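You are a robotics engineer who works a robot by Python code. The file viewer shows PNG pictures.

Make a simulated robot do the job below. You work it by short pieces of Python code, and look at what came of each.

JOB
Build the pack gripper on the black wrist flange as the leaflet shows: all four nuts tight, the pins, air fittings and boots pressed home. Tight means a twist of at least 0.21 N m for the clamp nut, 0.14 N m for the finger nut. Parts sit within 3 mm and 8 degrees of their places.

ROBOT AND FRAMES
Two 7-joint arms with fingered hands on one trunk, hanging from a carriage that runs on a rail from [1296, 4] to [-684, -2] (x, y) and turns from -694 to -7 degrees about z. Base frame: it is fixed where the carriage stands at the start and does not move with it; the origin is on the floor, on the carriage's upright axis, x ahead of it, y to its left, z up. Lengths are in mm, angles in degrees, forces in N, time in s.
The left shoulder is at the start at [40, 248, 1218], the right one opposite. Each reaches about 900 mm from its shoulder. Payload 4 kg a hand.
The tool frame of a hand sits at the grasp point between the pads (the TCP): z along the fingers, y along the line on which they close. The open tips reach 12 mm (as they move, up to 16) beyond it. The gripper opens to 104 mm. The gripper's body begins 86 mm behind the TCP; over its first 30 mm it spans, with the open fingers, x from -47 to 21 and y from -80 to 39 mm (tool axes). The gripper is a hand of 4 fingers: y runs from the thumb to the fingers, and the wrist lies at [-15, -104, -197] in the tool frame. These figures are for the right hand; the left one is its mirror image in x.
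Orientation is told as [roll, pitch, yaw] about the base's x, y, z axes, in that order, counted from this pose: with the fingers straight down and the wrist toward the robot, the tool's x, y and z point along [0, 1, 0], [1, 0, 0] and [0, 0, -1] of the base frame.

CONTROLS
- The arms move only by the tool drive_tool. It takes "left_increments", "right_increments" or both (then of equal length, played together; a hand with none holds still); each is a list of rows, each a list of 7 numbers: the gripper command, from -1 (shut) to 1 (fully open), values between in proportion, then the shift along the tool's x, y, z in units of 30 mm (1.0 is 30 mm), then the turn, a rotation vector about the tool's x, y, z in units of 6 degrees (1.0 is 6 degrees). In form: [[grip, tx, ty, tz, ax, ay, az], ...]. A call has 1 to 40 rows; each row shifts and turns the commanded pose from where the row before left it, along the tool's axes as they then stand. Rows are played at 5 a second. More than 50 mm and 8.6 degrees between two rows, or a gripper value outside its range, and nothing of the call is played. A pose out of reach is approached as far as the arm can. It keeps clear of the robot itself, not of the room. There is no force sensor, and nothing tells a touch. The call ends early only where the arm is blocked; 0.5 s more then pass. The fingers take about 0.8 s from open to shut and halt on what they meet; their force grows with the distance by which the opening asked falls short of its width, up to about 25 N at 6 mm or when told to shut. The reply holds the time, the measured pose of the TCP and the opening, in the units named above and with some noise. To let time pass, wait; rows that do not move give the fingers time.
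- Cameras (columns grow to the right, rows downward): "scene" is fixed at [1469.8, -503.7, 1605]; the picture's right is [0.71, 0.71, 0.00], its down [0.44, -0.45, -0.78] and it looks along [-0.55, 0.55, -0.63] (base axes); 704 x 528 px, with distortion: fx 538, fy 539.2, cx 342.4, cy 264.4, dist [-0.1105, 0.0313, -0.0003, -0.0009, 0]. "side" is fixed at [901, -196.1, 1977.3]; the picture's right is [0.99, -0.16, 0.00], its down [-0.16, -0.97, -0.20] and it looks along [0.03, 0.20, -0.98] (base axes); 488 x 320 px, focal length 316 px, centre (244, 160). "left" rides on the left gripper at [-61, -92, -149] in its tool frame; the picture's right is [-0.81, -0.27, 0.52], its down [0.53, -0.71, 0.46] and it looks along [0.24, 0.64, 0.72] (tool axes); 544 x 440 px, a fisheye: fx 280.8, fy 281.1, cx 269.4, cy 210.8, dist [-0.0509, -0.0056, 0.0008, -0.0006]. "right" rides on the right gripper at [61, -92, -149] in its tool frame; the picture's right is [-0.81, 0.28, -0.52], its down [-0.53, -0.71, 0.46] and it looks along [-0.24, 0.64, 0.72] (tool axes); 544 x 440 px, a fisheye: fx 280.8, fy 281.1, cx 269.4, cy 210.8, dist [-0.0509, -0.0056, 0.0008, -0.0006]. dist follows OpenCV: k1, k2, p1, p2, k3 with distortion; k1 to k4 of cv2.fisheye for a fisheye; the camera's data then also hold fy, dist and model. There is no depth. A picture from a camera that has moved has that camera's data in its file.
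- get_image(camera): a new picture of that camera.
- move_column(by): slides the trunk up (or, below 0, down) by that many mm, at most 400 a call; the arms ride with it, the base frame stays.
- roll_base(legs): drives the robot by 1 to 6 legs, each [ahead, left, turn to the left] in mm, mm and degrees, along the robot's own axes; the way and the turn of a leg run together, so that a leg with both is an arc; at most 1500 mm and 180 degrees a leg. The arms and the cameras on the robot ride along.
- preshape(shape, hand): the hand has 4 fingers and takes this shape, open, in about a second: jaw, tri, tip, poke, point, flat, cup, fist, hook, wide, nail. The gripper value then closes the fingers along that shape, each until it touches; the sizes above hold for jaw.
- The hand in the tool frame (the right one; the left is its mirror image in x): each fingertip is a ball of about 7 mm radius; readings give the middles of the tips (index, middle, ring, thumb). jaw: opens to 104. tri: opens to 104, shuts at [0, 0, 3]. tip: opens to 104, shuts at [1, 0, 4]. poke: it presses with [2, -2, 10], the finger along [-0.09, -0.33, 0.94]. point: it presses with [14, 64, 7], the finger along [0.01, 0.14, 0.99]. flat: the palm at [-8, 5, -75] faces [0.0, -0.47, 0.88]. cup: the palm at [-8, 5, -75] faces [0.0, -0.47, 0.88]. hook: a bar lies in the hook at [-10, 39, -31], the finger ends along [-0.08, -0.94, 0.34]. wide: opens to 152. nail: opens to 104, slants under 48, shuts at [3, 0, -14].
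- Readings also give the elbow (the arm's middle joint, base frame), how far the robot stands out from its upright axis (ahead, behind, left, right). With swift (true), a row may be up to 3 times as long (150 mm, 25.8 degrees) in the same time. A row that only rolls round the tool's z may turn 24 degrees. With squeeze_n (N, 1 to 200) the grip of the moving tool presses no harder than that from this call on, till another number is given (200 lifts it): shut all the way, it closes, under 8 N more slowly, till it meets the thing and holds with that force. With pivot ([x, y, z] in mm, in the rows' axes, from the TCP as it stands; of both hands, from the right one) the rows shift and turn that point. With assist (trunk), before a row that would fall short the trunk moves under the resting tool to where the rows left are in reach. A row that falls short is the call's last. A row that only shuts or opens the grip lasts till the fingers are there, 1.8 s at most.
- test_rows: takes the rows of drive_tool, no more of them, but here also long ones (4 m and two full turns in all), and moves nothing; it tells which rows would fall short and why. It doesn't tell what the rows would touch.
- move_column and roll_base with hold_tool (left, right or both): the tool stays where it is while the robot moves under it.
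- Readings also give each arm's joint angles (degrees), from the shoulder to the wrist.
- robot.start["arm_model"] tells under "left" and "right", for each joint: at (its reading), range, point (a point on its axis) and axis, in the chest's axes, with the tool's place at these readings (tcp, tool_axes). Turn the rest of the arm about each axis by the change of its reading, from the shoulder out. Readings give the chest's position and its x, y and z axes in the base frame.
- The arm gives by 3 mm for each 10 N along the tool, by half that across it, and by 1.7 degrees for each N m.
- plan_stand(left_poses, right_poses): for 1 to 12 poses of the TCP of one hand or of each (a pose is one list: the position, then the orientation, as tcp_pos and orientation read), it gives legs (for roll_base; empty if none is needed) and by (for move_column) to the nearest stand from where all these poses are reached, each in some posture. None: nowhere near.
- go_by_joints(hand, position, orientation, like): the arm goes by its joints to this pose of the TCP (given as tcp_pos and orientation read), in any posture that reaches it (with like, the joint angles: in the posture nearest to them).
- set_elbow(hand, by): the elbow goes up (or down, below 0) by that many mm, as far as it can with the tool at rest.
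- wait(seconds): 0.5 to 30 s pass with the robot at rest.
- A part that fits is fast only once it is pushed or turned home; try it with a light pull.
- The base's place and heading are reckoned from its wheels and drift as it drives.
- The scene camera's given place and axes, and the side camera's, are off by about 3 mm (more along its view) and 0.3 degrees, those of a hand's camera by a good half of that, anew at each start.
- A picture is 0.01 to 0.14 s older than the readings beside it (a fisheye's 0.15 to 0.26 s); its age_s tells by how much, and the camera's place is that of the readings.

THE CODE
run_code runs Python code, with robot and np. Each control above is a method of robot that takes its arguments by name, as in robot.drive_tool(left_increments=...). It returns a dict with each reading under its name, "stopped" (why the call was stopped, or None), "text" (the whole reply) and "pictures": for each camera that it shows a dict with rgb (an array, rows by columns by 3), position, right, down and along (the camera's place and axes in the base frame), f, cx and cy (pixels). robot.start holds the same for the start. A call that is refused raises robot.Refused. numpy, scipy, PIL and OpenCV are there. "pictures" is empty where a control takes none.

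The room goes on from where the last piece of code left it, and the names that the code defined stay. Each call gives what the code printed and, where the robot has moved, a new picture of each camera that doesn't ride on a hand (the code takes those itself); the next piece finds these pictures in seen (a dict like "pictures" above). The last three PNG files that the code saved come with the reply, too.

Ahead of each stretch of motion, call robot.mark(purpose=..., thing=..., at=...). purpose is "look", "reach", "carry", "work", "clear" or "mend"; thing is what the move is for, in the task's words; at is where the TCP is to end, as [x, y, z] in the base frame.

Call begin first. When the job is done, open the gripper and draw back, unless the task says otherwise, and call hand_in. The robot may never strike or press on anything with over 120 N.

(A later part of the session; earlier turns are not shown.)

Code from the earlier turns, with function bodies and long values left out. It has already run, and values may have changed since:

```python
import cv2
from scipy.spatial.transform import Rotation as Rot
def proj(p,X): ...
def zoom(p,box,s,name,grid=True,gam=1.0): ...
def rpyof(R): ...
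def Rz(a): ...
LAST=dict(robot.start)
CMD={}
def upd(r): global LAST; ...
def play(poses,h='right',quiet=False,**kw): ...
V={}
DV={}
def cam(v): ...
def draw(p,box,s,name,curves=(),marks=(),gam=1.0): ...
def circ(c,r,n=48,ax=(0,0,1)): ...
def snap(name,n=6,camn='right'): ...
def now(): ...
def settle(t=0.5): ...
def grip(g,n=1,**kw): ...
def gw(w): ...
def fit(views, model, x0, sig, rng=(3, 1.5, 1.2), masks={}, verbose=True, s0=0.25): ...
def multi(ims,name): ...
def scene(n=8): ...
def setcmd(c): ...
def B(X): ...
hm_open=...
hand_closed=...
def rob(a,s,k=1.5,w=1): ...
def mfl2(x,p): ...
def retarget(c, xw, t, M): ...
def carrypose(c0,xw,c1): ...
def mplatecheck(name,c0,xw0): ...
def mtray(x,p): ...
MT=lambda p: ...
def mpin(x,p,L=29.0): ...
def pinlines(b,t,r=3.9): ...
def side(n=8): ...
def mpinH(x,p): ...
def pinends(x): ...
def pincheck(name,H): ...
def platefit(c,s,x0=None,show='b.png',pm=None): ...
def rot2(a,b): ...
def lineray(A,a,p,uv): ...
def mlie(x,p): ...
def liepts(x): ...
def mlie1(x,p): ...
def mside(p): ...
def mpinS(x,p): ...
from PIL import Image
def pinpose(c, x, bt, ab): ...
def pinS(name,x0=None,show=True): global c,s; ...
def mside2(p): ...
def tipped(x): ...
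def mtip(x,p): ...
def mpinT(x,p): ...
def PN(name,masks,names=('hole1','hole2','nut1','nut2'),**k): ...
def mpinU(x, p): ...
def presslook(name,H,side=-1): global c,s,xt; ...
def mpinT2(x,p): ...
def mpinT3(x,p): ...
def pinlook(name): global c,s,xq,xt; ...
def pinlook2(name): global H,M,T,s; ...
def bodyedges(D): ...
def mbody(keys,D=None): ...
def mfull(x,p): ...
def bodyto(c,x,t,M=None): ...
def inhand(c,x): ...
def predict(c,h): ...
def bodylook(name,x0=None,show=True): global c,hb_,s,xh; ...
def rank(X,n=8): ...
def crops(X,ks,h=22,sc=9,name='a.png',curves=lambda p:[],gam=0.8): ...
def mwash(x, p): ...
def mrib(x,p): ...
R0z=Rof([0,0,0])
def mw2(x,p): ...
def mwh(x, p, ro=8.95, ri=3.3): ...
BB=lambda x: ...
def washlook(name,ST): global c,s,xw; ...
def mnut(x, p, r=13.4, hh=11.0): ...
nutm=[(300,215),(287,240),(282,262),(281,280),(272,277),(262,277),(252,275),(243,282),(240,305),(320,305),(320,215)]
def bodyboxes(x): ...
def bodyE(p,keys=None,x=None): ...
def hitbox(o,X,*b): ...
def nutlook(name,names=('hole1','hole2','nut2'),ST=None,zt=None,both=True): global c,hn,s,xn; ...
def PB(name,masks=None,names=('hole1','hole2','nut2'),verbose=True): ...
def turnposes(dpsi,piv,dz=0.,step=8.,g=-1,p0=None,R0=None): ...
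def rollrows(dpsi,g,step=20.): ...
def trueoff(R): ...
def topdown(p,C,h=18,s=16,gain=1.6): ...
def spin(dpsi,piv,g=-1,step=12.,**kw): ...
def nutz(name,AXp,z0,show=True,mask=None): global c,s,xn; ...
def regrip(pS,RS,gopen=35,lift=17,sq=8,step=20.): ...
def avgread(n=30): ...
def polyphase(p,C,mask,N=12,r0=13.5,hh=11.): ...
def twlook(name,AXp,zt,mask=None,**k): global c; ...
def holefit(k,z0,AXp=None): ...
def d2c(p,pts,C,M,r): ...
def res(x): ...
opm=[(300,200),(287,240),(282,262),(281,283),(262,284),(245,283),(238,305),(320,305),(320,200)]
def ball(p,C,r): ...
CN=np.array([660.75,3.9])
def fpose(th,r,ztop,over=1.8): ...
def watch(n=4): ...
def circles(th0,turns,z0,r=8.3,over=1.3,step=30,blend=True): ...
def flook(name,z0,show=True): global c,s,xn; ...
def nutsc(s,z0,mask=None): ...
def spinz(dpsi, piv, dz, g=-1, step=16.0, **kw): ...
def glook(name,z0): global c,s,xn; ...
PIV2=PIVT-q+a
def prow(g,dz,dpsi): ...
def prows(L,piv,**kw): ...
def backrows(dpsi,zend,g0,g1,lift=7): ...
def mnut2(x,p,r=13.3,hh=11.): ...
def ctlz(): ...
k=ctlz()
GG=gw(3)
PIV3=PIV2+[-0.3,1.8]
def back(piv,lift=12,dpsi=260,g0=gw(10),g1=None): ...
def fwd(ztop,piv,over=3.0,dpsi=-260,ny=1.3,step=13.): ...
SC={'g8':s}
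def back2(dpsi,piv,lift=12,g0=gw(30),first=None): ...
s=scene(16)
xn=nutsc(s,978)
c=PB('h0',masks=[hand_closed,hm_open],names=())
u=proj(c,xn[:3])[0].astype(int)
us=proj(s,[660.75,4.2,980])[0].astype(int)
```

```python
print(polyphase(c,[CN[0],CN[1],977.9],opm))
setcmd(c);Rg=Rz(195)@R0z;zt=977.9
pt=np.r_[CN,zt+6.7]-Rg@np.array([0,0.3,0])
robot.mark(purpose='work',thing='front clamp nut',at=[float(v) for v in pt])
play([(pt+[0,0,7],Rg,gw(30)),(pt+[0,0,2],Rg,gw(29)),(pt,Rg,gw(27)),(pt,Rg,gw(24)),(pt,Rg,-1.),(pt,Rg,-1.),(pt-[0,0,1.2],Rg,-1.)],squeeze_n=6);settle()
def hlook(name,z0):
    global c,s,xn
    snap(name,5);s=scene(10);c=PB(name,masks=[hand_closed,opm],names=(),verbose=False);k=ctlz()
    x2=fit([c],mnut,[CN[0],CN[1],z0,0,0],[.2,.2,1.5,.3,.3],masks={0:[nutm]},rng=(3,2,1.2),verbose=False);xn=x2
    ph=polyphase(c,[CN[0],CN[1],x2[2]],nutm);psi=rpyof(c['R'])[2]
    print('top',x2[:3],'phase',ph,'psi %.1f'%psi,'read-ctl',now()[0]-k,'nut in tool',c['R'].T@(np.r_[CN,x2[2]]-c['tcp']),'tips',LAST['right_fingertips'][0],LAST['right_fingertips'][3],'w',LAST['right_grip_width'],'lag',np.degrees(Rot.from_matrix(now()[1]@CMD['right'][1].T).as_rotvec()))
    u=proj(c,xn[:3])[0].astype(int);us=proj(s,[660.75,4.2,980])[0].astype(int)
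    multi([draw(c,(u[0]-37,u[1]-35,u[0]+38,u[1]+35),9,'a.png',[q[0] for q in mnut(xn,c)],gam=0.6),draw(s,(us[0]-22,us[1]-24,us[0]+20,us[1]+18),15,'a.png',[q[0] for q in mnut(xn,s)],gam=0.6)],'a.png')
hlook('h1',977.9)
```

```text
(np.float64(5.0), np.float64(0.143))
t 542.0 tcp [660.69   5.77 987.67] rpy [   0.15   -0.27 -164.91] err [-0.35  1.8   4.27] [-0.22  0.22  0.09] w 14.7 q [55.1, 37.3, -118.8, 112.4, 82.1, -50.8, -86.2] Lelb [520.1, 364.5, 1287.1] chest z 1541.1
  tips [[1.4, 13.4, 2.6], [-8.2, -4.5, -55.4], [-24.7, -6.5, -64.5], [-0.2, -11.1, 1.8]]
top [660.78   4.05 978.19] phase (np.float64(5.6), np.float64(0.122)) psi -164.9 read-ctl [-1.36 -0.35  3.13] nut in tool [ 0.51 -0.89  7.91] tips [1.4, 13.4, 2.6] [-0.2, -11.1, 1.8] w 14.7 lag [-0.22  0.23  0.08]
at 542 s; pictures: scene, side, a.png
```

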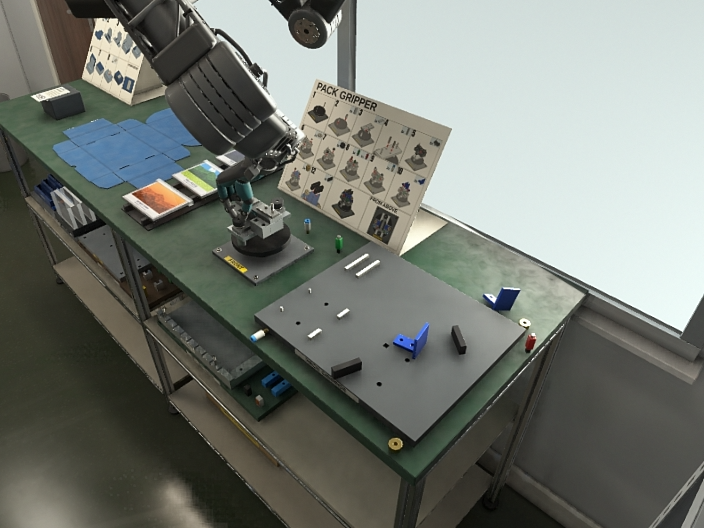

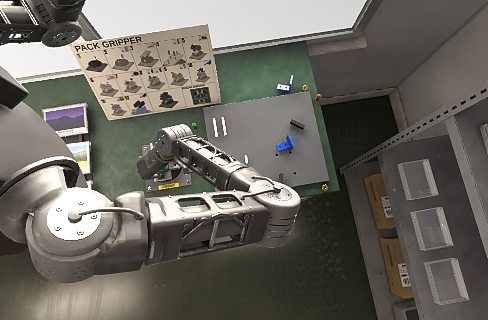

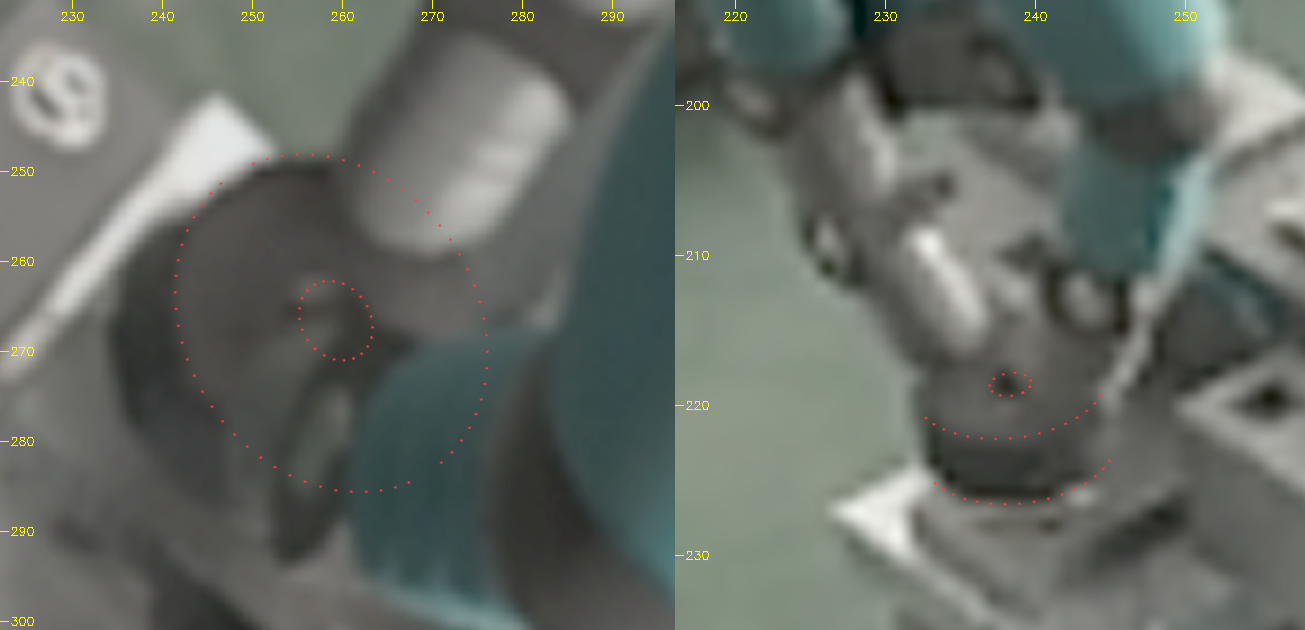

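```python
def pivfor(k,R,dpsi,kend):
    R1=Rz(dpsi)@R;return np.linalg.solve(R[:2,:2]-R1[:2,:2],np.array(kend)-k[:2])
k=ctlz();PIV4=pivfor(k,Rg,-210,[658.8,4.6]);print(k,PIV4)
spinz(-210,PIV4,-0.5,step=13.);settle();hlook('h2',977.4)
```

```text
[662.14   6.14 984.55] [0.8  1.73]
top [660.86   4.06 977.15] phase (np.float64(23.7), np.float64(0.059)) psi -14.7 read-ctl [ 0.89 -0.72  1.19] nut in tool [ 1.01 -1.32  8.58] tips [1.3, 13.3, 3.1] [-1.0, -11.3, 1.8] w 14.7 lag [-0.24  0.02  0.39]
at 547 s; pictures: scene, side, a.png
```

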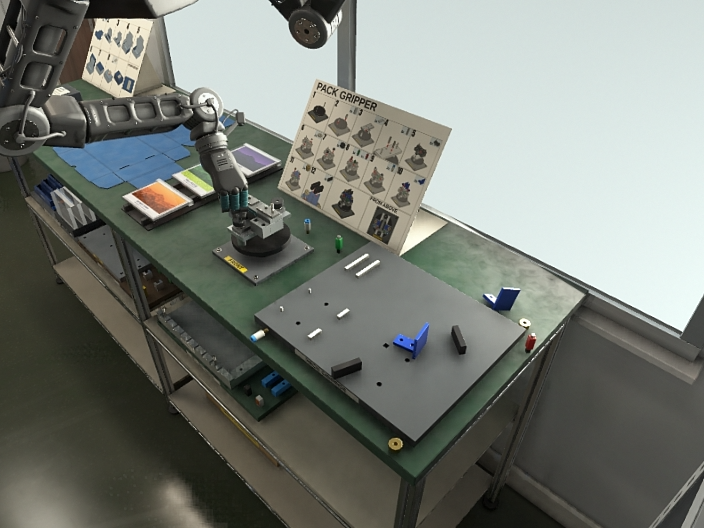

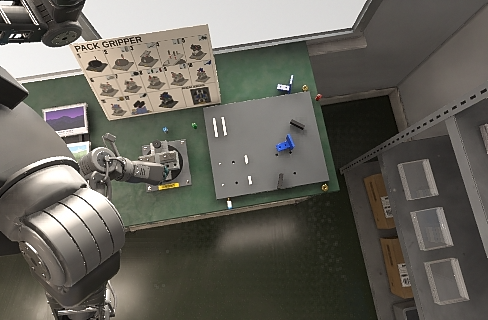

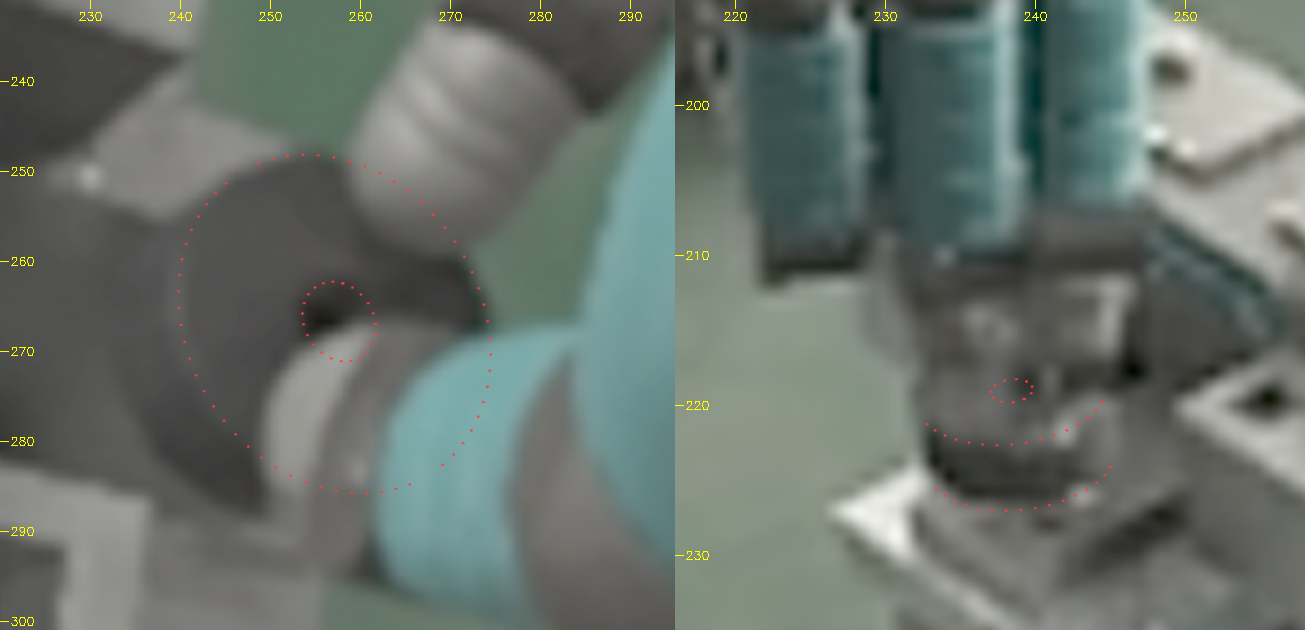

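```python
def rimback(name,z0):
    global c,s,xn
    back2(210,PIV4,lift=12,g0=gw(30),first=(gw(24),1.5,0))
    s=scene(16);xs=nutsc(s,z0);snap(name,6);c=PB(name,masks=[hand_closed,hm_open],names=(),verbose=False)
    x2=fit([c],mnut,[CN[0],CN[1],z0,0,0],[.2,.2,1.5,.3,.3],masks={0:[opm]},rng=(3,2,1.2));print('phase',polyphase(c,[CN[0],CN[1],x2[2]],opm))
    return (xs[2]-0.1+x2[2])/2
def rimstroke(zt,name):
    global PIV4
    setcmd(c);pt=np.r_[CN,zt+6.5]-Rg@np.array([0,0.3,0])
    play([(pt+[0,0,7],Rg,gw(30)),(pt+[0,0,2],Rg,gw(29)),(pt,Rg,gw(26)),(pt,Rg,-1.),(pt,Rg,-1.),(pt-[0,0,1.2],Rg,-1.)],squeeze_n=6,quiet=True)
    print('grip',LAST['right_grip_width'],LAST['right_fingertips'][0],LAST['right_fingertips'][3])
    k=ctlz();PIV4=pivfor(k,Rg,-210,[658.8,4.8]);spinz(-210,PIV4,-0.9,step=13.);settle();hlook(name,zt-0.5)
robot.mark(purpose='work',thing='front clamp nut',at=[660.7,3.9,983.])
zt=rimback('h3',977.4);print(zt)
if 977.0<zt<977.8: rimstroke(zt,'h4')
```

```text
fit [660.75   4.2  977.67   0.01   0.03] sd [0.1  0.1  0.26 0.3  0.3 ] n [15, 14, 12] med|r| [0.2, 0.14, 0.05]
fit [660.84   4.01 977.25  -0.02   0.1 ] sd [0.19 0.11 0.32 0.29 0.29] n [14, 27, 17] med|r| [0.29, 0.23, 0.3]
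phase (np.float64(17.8), np.float64(0.103))
977.4099391987165
grip 19.8 [0.8, 14.0, 2.5] [0.9, -12.3, 1.0]
top [660.85   3.98 976.91] phase (np.float64(24.4), np.float64(0.094)) psi -15.1 read-ctl [3.13 1.28 3.03] nut in tool [-0.87 -2.06  7.81] tips [0.8, 14.0, 2.5] [0.1, -12.1, 2.1] w 19.8 lag [ 0.32 -0.22 -0.05]
at 557 s; pictures: scene, side, a.png
```

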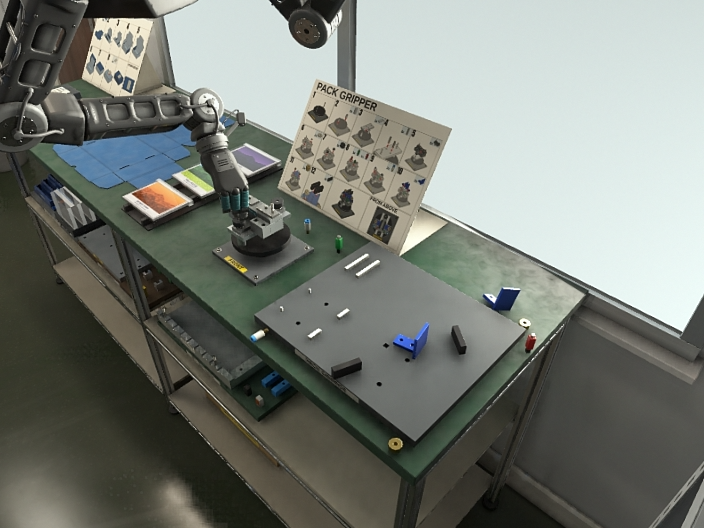

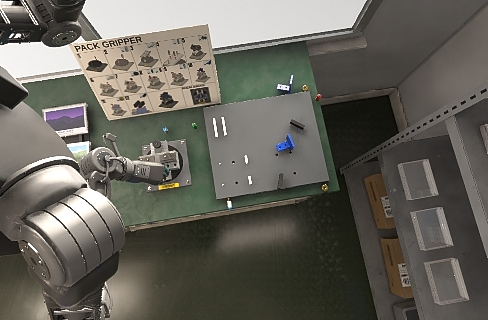

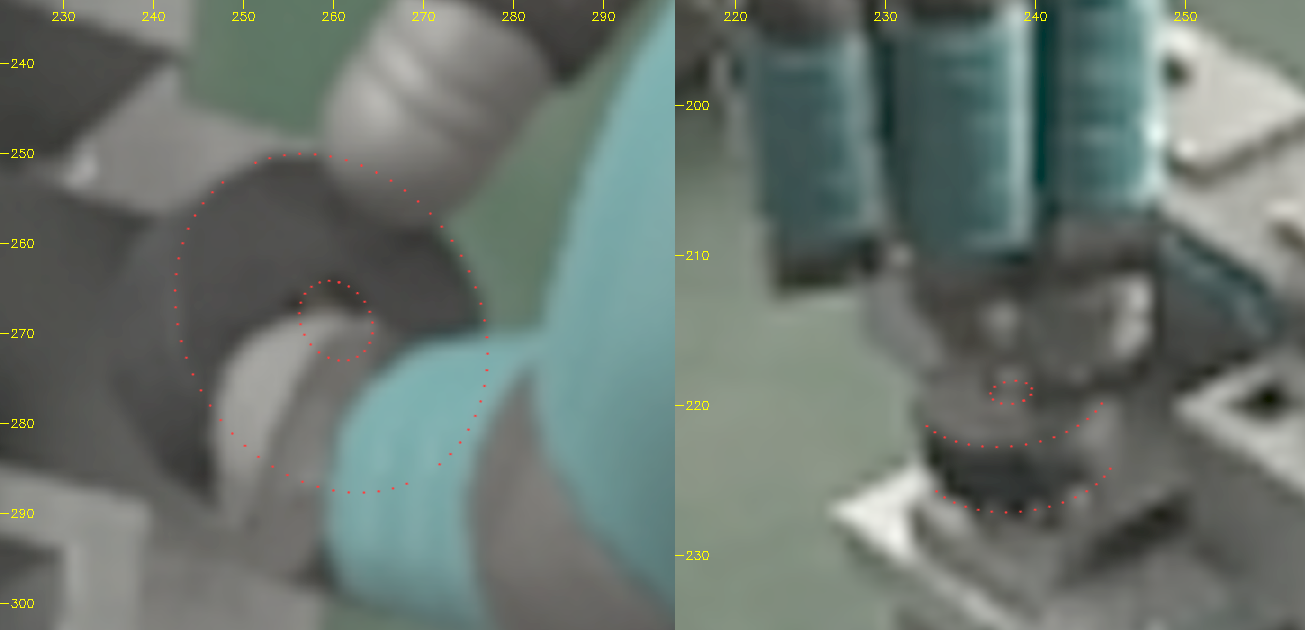

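```python
robot.mark(purpose='work',thing='front clamp nut',at=[660.7,3.9,982.5])
zt=rimback('h5',976.9);print(zt)
if 976.45<zt<977.3: rimstroke(zt,'h6')
```

```text
fit [660.75   4.2  977.12   0.01   0.03] sd [0.1 0.1 0.3 0.3 0.3] n [15, 14, 12] med|r| [0.18, 0.34, 0.28]
fit [660.82   3.93 976.77   0.01   0.11] sd [0.19 0.11 0.31 0.29 0.29] n [11, 27, 16] med|r| [0.16, 0.14, 0.27]
phase (np.float64(24.1), np.float64(0.036))
976.8932296655655
grip 20.9 [0.6, 15.0, 2.6] [0.3, -10.2, 2.0]
top [660.95   4.17 975.72] phase (np.float64(2.8), np.float64(0.163)) psi -14.9 read-ctl [1.27 1.35 2.04] nut in tool [ 0.3  -0.93  8.32] tips [1.3, 14.9, 1.8] [-3.9, -10.0, 1.1] w 20.1 lag [-0.03 -0.27  0.15]
at 568 s; pictures: scene, side, a.png
```

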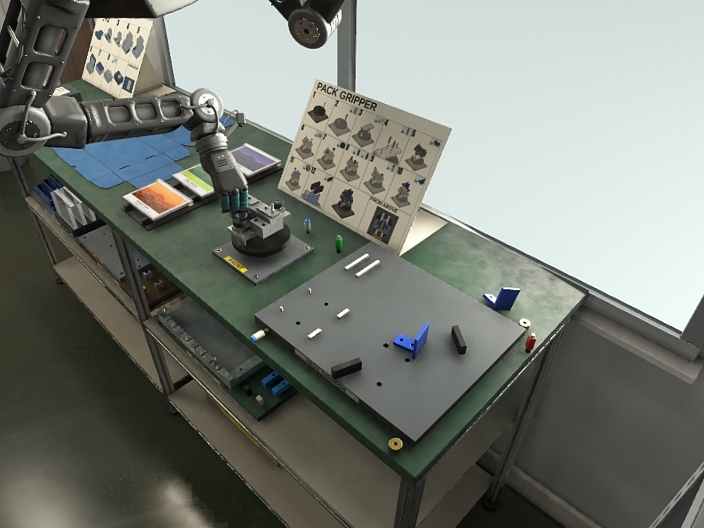

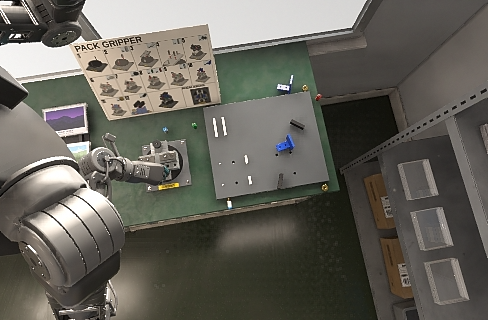

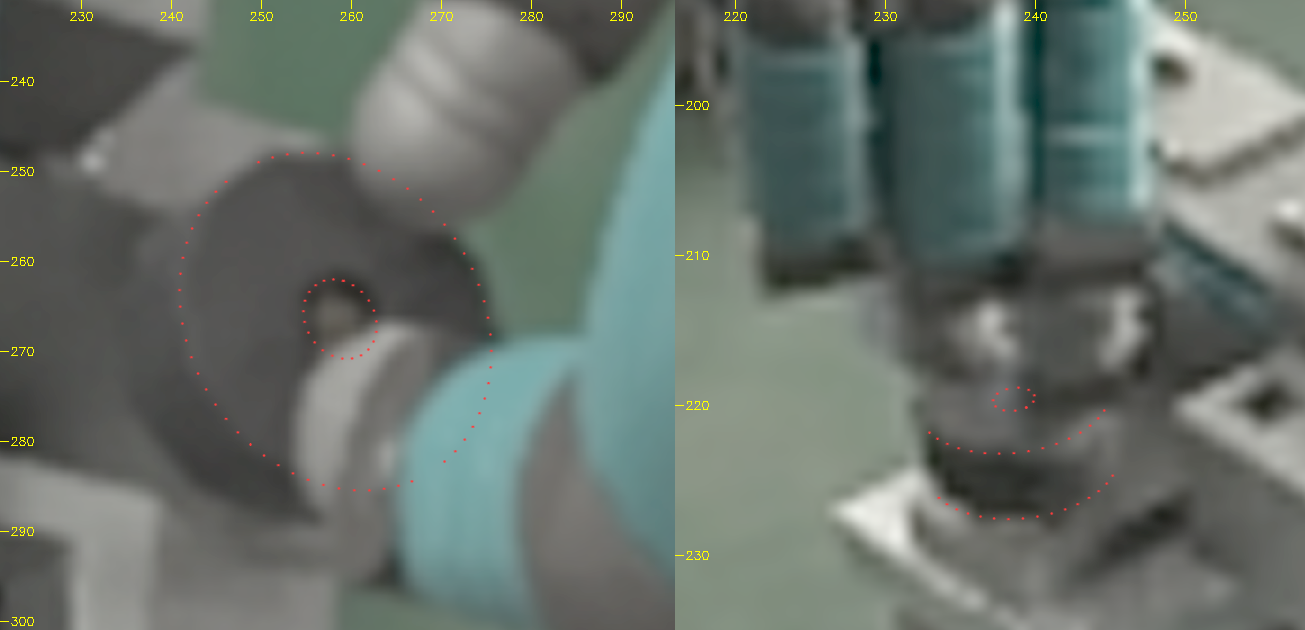

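```python
robot.mark(purpose='work',thing='front clamp nut',at=[660.7,2.4,973.2])
prows([(gw(26),1.0,0),(gw(34),1.0,7),(gw(34),0,14),(gw(34),0,7)],PIV4,squeeze_n=6);settle()
snap('i0',8);s=scene(16);c=PB('i0',masks=[hand_closed,opm],names=());xs=nutsc(s,976.3)
x2=fit([c],mnut,[CN[0],CN[1],976.3,0,0],[.2,.2,1.5,.3,.3],masks={0:[opm]},rng=(3,2,1.2));print('phase',polyphase(c,[CN[0],CN[1],976.2],opm),'nut in tool',c['R'].T@(x2[:3]-c['tcp']),LAST['right_fingertips'],LAST['right_grip_width'])
u=proj(c,x2[:3])[0].astype(int);us=proj(s,[660.75,4.2,980])[0].astype(int)
multi([draw(c,(u[0]-47,u[1]-45,u[0]+48,u[1]+45),7,'a.png',[q[0] for q in mnut(x2,c)]+[(np.array(opm,float) is None and 0) or circ(x2[:3],0.1)],gam=0.6),draw(s,(us[0]-22,us[1]-24,us[0]+20,us[1]+18),15,'a.png',[q[0] for q in mnut(xs,s)],gam=0.6)],'a.png')
print(opm,nutm)
```

```text
i0 dv [ 1.73 -0.95 -0.85 -0.01 -0.05 -0.04] sd [0.1  0.05 0.18] edges 292 0.15 pts {} tcp [660.88   3.27 983.92] rpy [ 0.29  0.02 12.97]
fit [660.75   4.21 976.67   0.01   0.03] sd [0.1  0.1  0.28 0.3  0.3 ] n [16, 13, 12] med|r| [0.11, 0.18, 0.47]
fit [660.74   4.01 976.76  -0.09  -0.09] sd [0.18 0.11 0.28 0.29 0.28] n [17, 30, 19] med|r| [0.4, 0.17, 0.61]
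phase (np.float64(3.9), np.float64(0.16)) nut in tool [0.71 0.04 7.17] [[-0.6, 24.9, 3.7], [-9.2, -4.0, -48.4], [-24.6, -7.4, -55.5], [0.5, -25.5, 3.5]] 33.5
[(300, 200), (287, 240), (282, 262), (281, 283), (262, 284), (245, 283), (238, 305), (320, 305), (320, 200)] [(300, 215), (287, 240), (282, 262), (281, 280), (272, 277), (262, 277), (252, 275), (243, 282), (240, 305), (320, 305), (320, 215)]
at 570 s; pictures: scene, side, a.png
```

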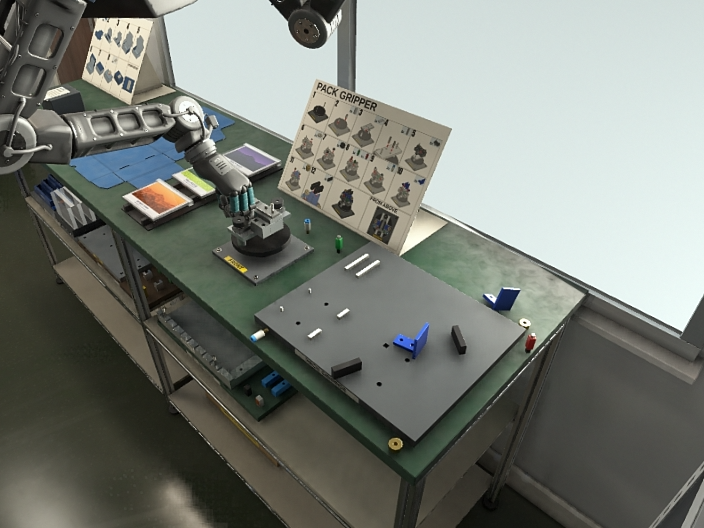

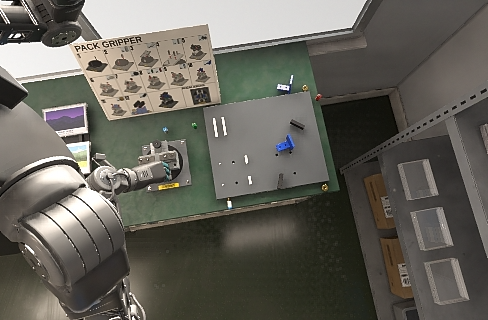

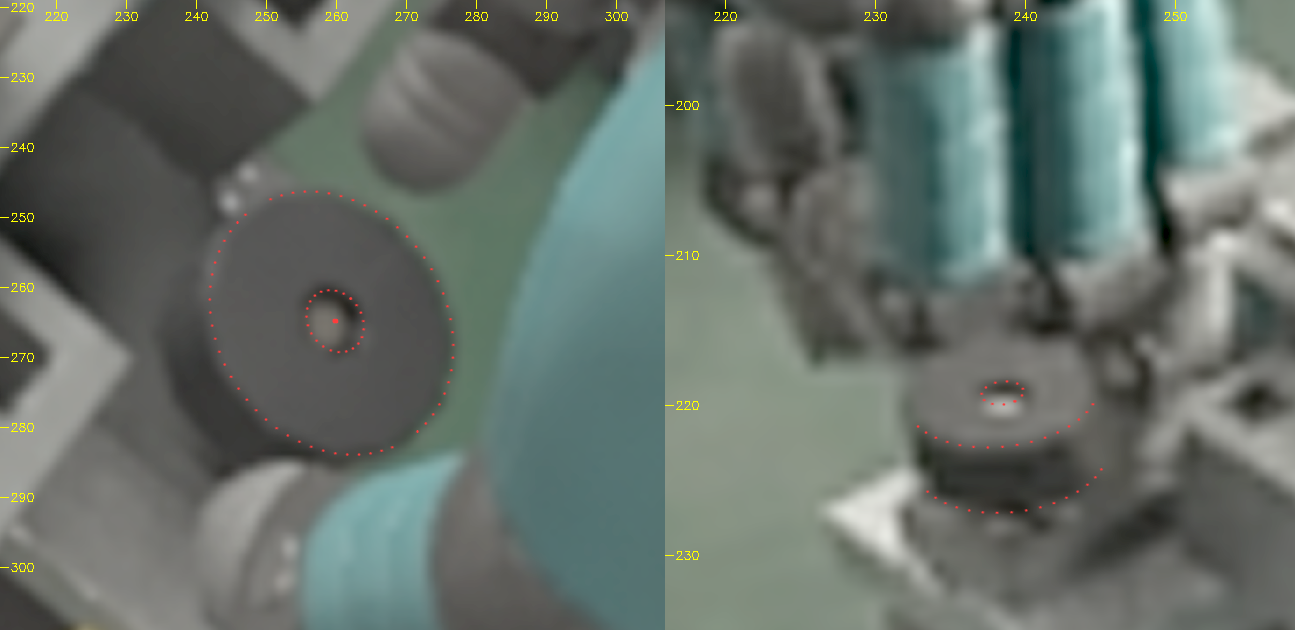

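```python
setcmd(c);Rt=Rz(13)@R0z;pt=np.array([CN[0],CN[1]-1.5,973.6])
robot.mark(purpose='work',thing='front clamp nut',at=[float(v) for v in pt])
play([(pt+[0,0,6],Rt,gw(34)),(pt+[0,0,1.5],Rt,gw(34)),(pt,Rt,gw(32)),(pt,Rt,-1.),(pt,Rt,-1.)],squeeze_n=14);settle()
dpm=[(300,205),(283,222),(262,228),(262,246),(272,252),(282,258),(281,280),(272,274),(262,272),(252,272),(243,280),(238,305),(320,305),(320,205)]
def tlook(name,zt=976.5,show=True):
    global c
    snap(name,8);c=PB(name,masks=[hand_closed,opm],names=(),verbose=False);k=ctlz()
    ph=polyphase(c,[CN[0],CN[1]+0.1,zt],dpm);psi=rpyof(c['R'])[2]
    print(name,'phase',ph,'psi %.1f'%psi,'read-ctl',now()[0]-k,'nut in tool',c['R'].T@(np.r_[CN,zt]-c['tcp']),'tips',LAST['right_fingertips'][0],LAST['right_fingertips'][3],'w',LAST['right_grip_width'],'lag',np.degrees(Rot.from_matrix(now()[1]@CMD['right'][1].T).as_rotvec()))
    im=draw(c,(215,205,310,300),7,'a.png',[circ(np.r_[CN,zt],13.3)],gam=0.6)
    cv2.polylines(im,[((np.array(dpm)-[215,205])*7).astype(np.int32)],True,(0,255,0),1);return im
im0=tlook('i1');multi([im0,topdown(c,np.r_[CN,976.5],gain=2)],'a.png')
```

```text
t 572.4 tcp [660.45   2.89 973.41] rpy [-0.21 -0.3  12.99] err [-0.3   0.49 -0.19] [-0.14 -0.34 -0.01] w 19.3 q [-36.5, 25.3, -53.4, 116.0, -55.0, -75.4, 94.3] Lelb [518.0, 365.7, 1284.9] chest z 1540.9
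  tips [[0.4, 18.7, 4.3], [-8.6, -3.9, -54.5], [-24.8, -7.0, -62.1], [-0.3, -17.6, 3.5]]
i1 phase (np.float64(4.1), np.float64(0.143)) psi 13.0 read-ctl [ 1.25 -0.38 -0.28] nut in tool [ 2.3  -0.78 -3.13] tips [0.4, 18.7, 4.3] [-0.3, -17.6, 3.5] w 19.3 lag [-0.13 -0.34 -0.01]
at 573 s; pictures: scene, side, a.png
```

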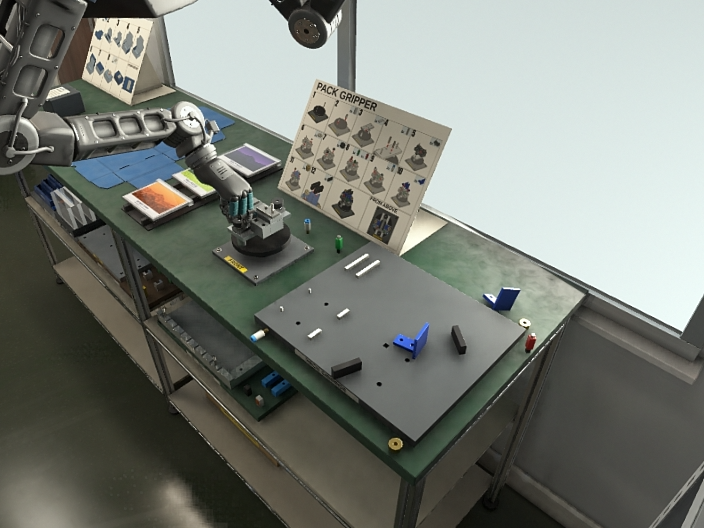

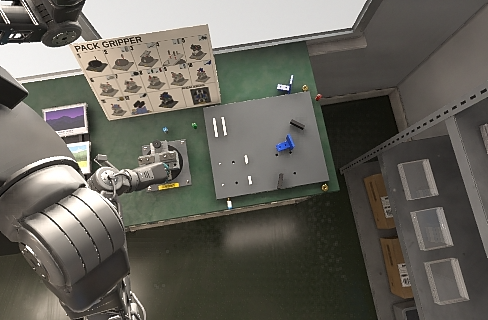

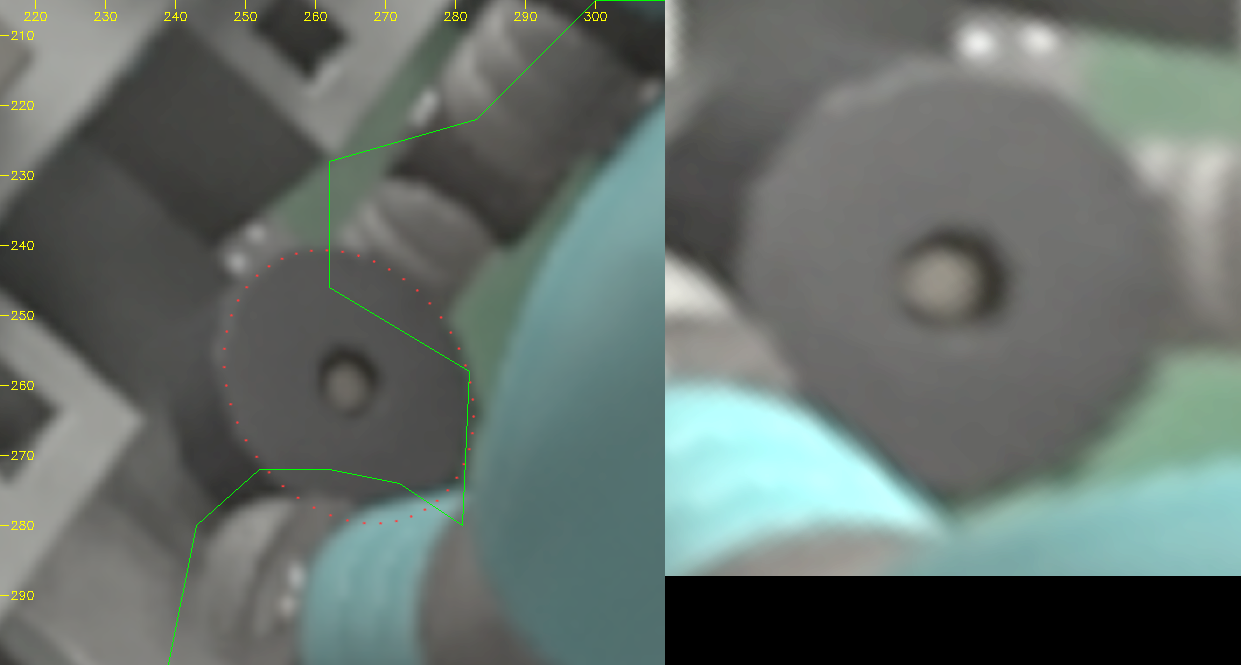

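```python
PIVD=np.array([1.6,1.2])
spinz(-22,PIVD,0,step=8.);settle()
im1=tlook('i2');multi([im1,topdown(c,np.r_[CN,976.5],gain=2)],'a.png')
```

```text
i2 phase (np.float64(25.4), np.float64(0.05)) psi -8.7 read-ctl [ 2.22 -0.1   0.  ] nut in tool [ 0.6  -1.45 -3.4 ] tips [0.1, 17.6, 3.8] [-2.5, -17.8, 2.6] w 18.7 lag [ 0.22 -0.55  0.4 ]
at 575 s; pictures: scene, side, a.png
```

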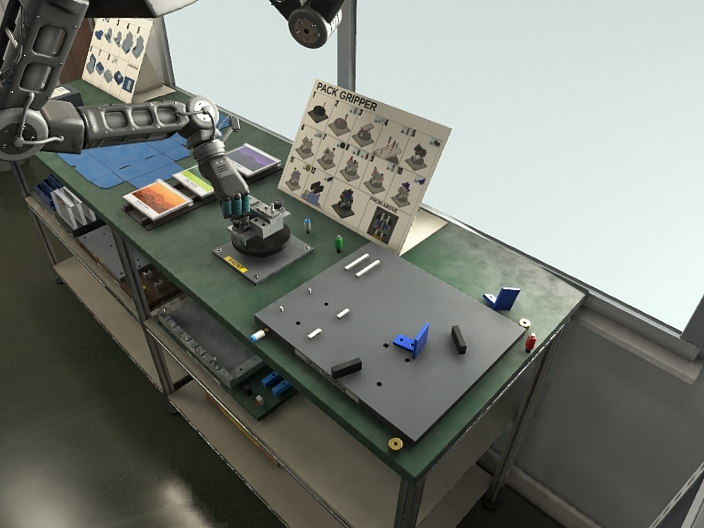

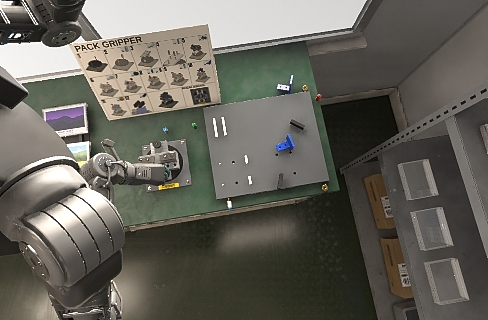

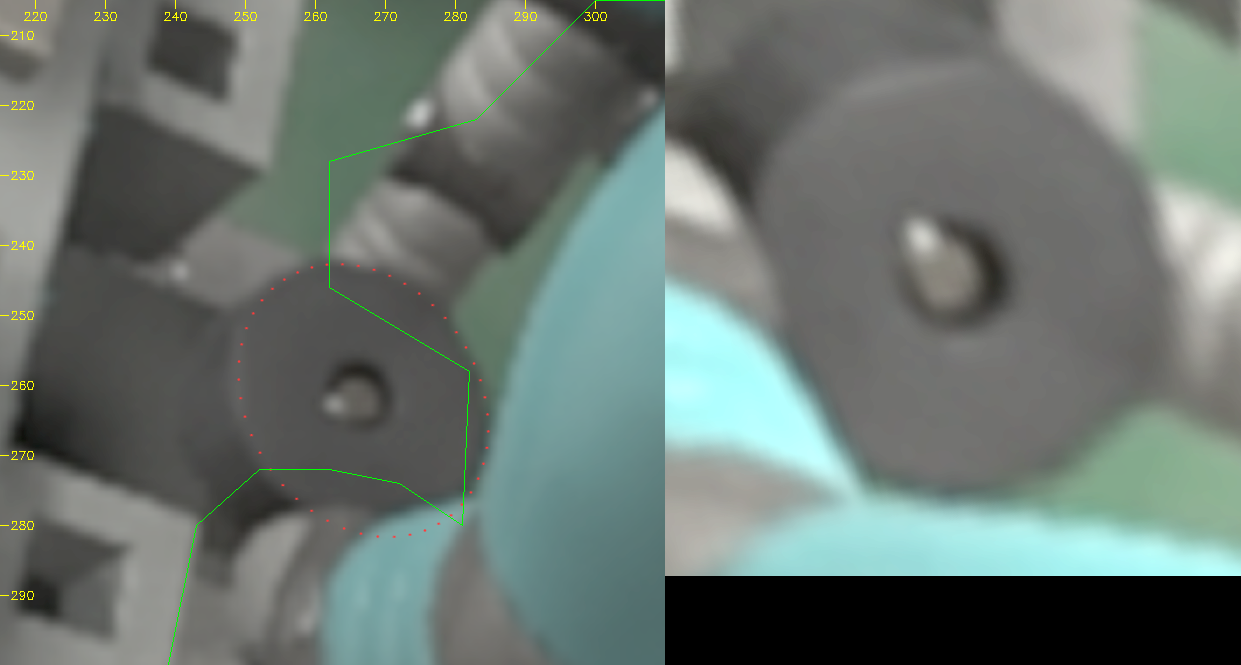

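```python
spinz(-11,PIVD,0,step=6.);settle()
im1=tlook('i3')
grip(gw(28),1);settle()
im2=tlook('i4');print(polyphase(c,[CN[0],CN[1]+0.1,976.5],opm))
multi([im1,im2],'a.png');multi([topdown(cam('i1'),np.r_[CN,976.5],gain=2,s=12),topdown(cam('i3'),np.r_[CN,976.5],gain=2,s=12),topdown(c,np.r_[CN,976.5],gain=2,s=12)],'b.png')
```

```text
i3 phase (np.float64(24.7), np.float64(0.118)) psi -19.8 read-ctl [ 1.44 -2.02  0.42] nut in tool [ 1.44 -1.54 -3.6 ] tips [0.1, 17.6, 3.8] [-1.2, -18.1, 2.3] w 18.7 lag [-0.13 -0.55  0.12]
i4 phase (np.float64(18.8), np.float64(0.066)) psi -20.0 read-ctl [ 2.16 -0.41 -0.78] nut in tool [ 2.03 -0.34 -3.72] tips [1.6, 21.5, 4.2] [-1.1, -21.3, 3.4] w 29.8 lag [-0.11 -0.46  0.04]
(np.float64(16.2), np.float64(0.101))
at 578 s; pictures: scene, side, a.png, b.png
```

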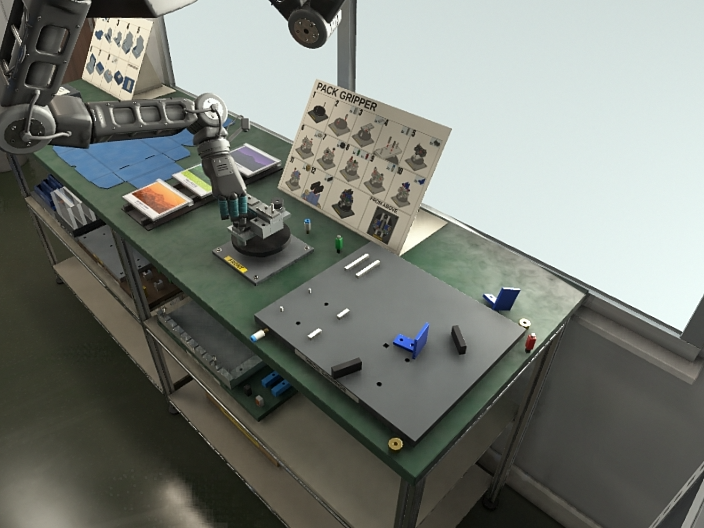

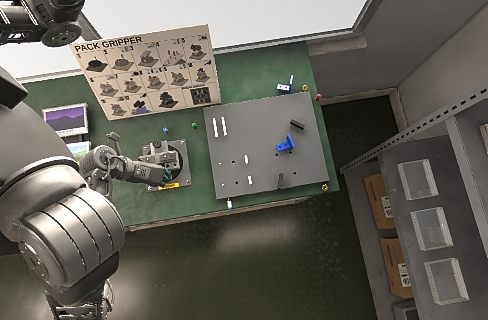

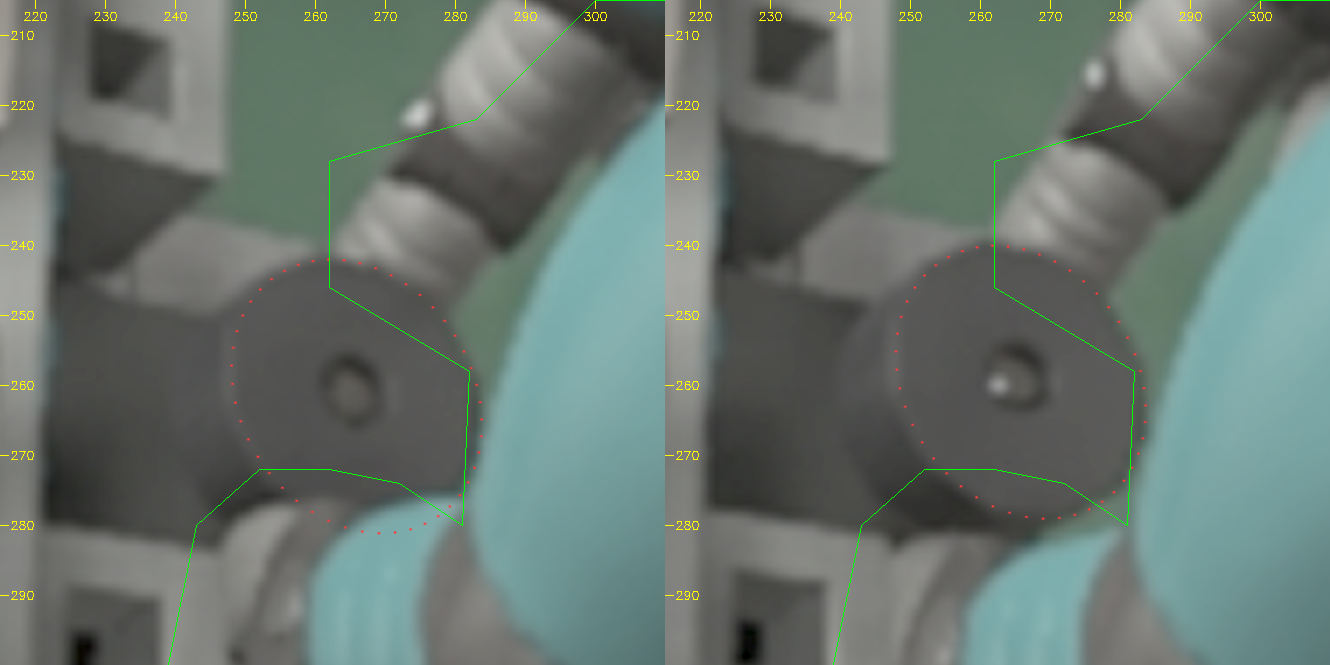

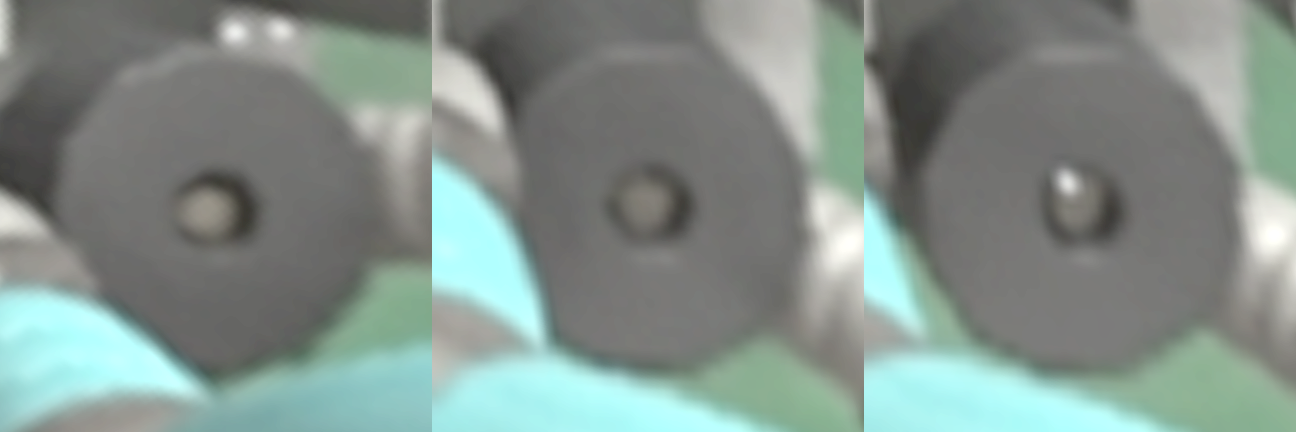

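```python
def lagnow(tag):
    p,R=now();e=np.degrees(Rot.from_matrix(CMD['right'][1].T@R).as_rotvec());print(tag,'lag(tool axes)',e,'tips',LAST['right_fingertips'][0],LAST['right_fingertips'][3],'w',LAST['right_grip_width'],'pos',CMD['right'][1].T@(p-CMD['right'][0]))
def tstroke(sq,name,d=33):
    prows([(gw(30),0,d*.25),(gw(30),0,d*.5),(gw(30),0,d*.25)],PIVD,squeeze_n=sq)
    prows([(-1,0,0),(-1,0,0)],PIVD);lagnow('gripped')
    spinz(-d,PIVD,0,step=6.);lagnow('turned');settle();lagnow('rest')
    grip(gw(28),1);settle();lagnow('open')
    im=tlook(name);print('phase',polyphase(c,[CN[0],CN[1]+0.1,976.5],opm));return im
robot.mark(purpose='work',thing='front clamp nut',at=[660.7,2.4,973.4])
im=tstroke(22,'i5');multi([topdown(cam('i4'),np.r_[CN,976.5],gain=2,s=14),topdown(c,np.r_[CN,976.5],gain=2,s=14)],'b.png')
```

```text
gripped lag(tool axes) [-0.05  0.03  0.31] tips [6.1, 14.8, 2.8] [-1.8, -12.0, 1.2] w 22.1 pos [ 0.72 -0.83 -1.75]
turned lag(tool axes) [-0.22  0.36 -0.73] tips [1.2, 14.2, 3.1] [-10.6, -12.5, 0.4] w 17.4 pos [ 5.36  1.83 -1.49]
rest lag(tool axes) [-0.21  0.33 -0.74] tips [1.2, 14.2, 3.1] [-9.5, -12.7, 0.5] w 17.4 pos [ 5.17  1.75 -1.49]
open lag(tool axes) [-0.08 -0.13 -0.33] tips [0.8, 20.3, 2.9] [-0.7, -17.3, 1.5] w 27.0 pos [-0.25 -0.91 -0.47]
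i5 phase (np.float64(25.4), np.float64(0.136)) psi -19.6 read-ctl [ 0.54 -1.24  0.72] nut in tool [-2.76  0.71 -2.79] tips [0.8, 20.3, 2.9] [-0.7, -17.3, 1.5] w 27.0 lag [-0.15 -0.03  0.33]
phase (np.float64(26.8), np.float64(0.07))
at 585 s; pictures: scene, side, a.png, b.png
```

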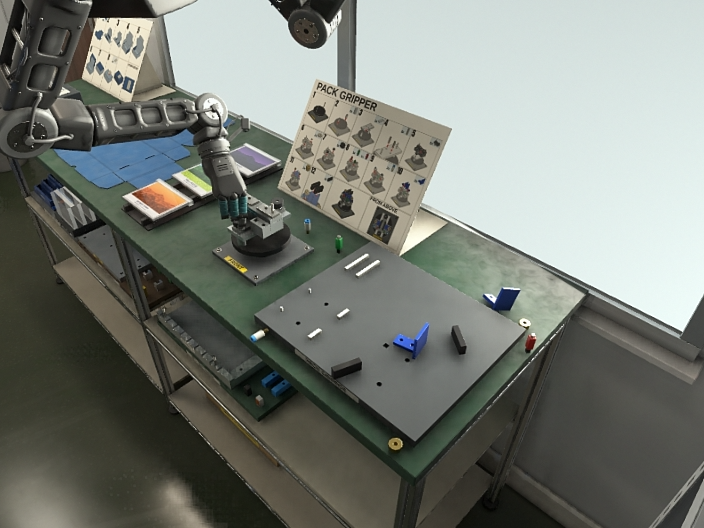

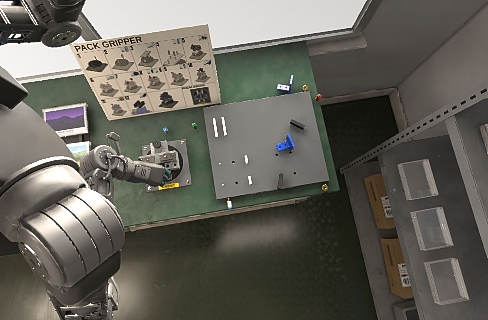

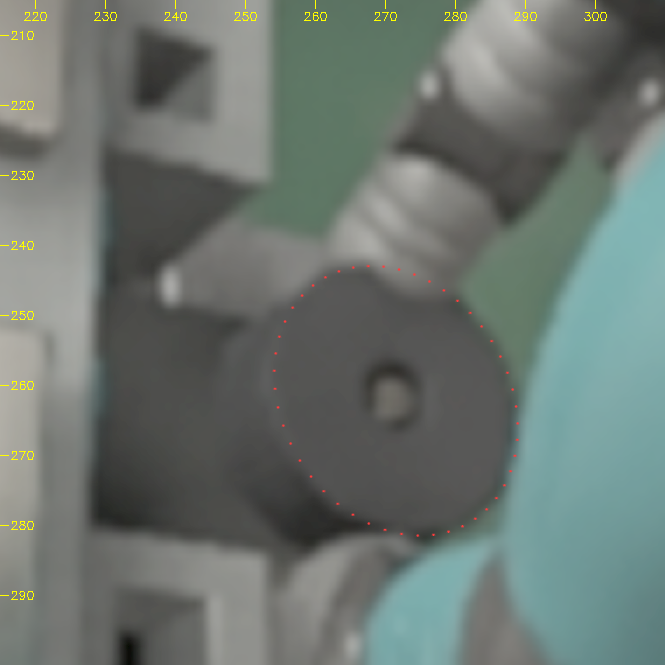

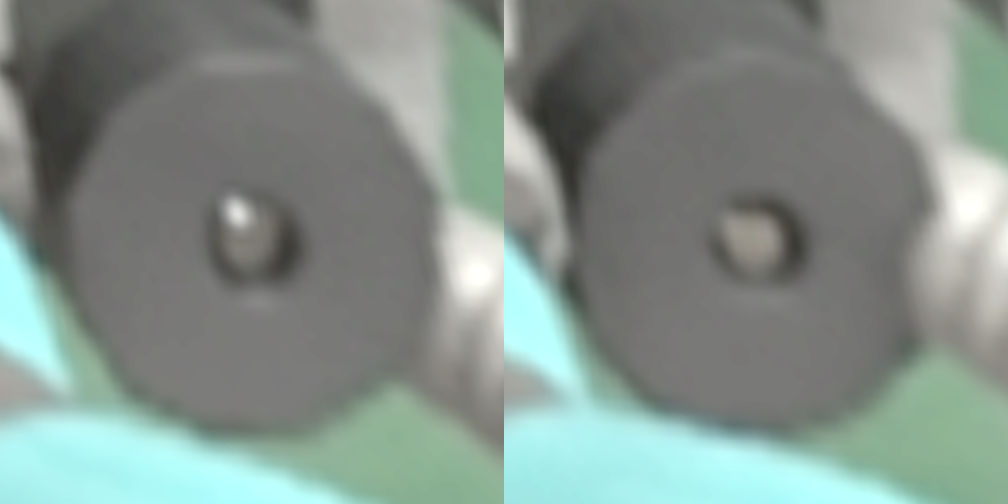

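```python
for k in ('i0','i1','i2','i3','i4','i5'): print(k,V[k]['tcp'],DV[k],V[k]['cmd'][0])
print(LAST['text'])
s=scene(12);s0=SC['g8']
def shiftof(a,b,box):
    x0,y0,x1,y1=box;A=cv2.cvtColor(a['rgb'],cv2.COLOR_RGB2GRAY).astype(np.float32);B=cv2.cvtColor(b['rgb'],cv2.COLOR_RGB2GRAY).astype(np.float32)
    M=np.eye(2,3,dtype=np.float32);cc,M=cv2.findTransformECC(A[y0:y1,x0:x1].copy(),B[y0:y1,x0:x1].copy(),M,cv2.MOTION_TRANSLATION,(3,100,1e-6),None,1);return np.round(M[:,2],2),round(cc,3)
print('plate',shiftof(s0,s,(205,240,320,290)),'tray',shiftof(s0,s,(270,280,360,350)),'body',shiftof(s0,s,(255,215,295,245)))
multi([zoom(s0,(195,180,325,295),5,'a.png',gam=0.7),zoom(s,(195,180,325,295),5,'a.png',gam=0.7)],'a.png')
Image.fromarray(cv2.resize(V['i5']['rgb'],None,fx=2,fy=2,interpolation=cv2.INTER_CUBIC)).save('b.png')
```

```text
i0 [659.15   4.22 984.77] [ 1.73 -0.95 -0.85 -0.01 -0.05 -0.04] [657.04   1.46 983.29]
i1 [660.45   2.91 973.3 ] [ 1.6  -1.07  0.09  0.05 -0.05 -0.03] [660.75   2.4  973.6 ]
i2 [661.26   3.51 973.3 ] [ 0.87 -0.41 -0.2  -0.03 -0.03 -0.07] [660.12   2.84 973.6 ]
i3 [660.27   2.02 973.64] [ 1.47 -0.01 -0.73 -0.01  0.04  0.03] [659.88   3.14 973.6 ]
i4 [660.6    3.08 972.9 ] [-0.19 -1.22 -0.11 -0.02  0.05 -0.03] [659.88   3.14 973.6 ]
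i5 [658.95   3.22 974.07] [ 2.06  3.52 -0.36  0.15 -0.03  0.03] [659.88   3.14 973.6 ]
clock: 584.8
left_tcp_pos: [882.7, 402.6, 1489.0]
left_orientation: [8.2, -35.5, 18.2]
left_grip_width: 103.5
left_shape: jaw
left_fingertips: [[-6.3, 57.7, 2.9], [11.0, 58.3, 4.9], [27.2, 60.3, 0.1], [0.3, -58.9, 2.2]]
left_joint angles: [33.5, 6.5, -23.4, 129.7, 1.2, -86.8, 11.3]
left_elbow: [518.7, 366.4, 1286.6]
right_tcp_pos: [658.4, 3.5, 973.5]
right_orientation: [-0.1, -0.1, -19.6]
right_grip_width: 27.0
right_shape: tip
right_fingertips: [[0.8, 20.3, 2.9], [-8.9, -3.8, -50.3], [-25.6, -6.5, -57.3], [-0.7, -17.3, 1.5]]
right_joint angles: [-37.6, 11.0, -48.5, 110.5, -56.5, -90.6, 111.2]
right_elbow: [552.7, -313.4, 1274.2]
trunk travel left (down, up): [-663.0, 100.0]
robot x, y, heading: [493.6, -0.8, 37.3]
stands out: [618.0, 222.0, 341.0, 359.0]
chest position: [492.0, 1.6, 1540.7]
chest axes: [[0.7957, 0.6057, -0.0003], [-0.6057, 0.7957, -0.0003], [0.0, 0.0004, 1.0]]
plate (array([0.02, 0.01], dtype=float32), 0.998) tray (array([-0.02,  0.02], dtype=float32), 0.997) body (array([0.05, 0.05], dtype=float32), 0.994)
at 585 s; pictures: a.png, b.png
```

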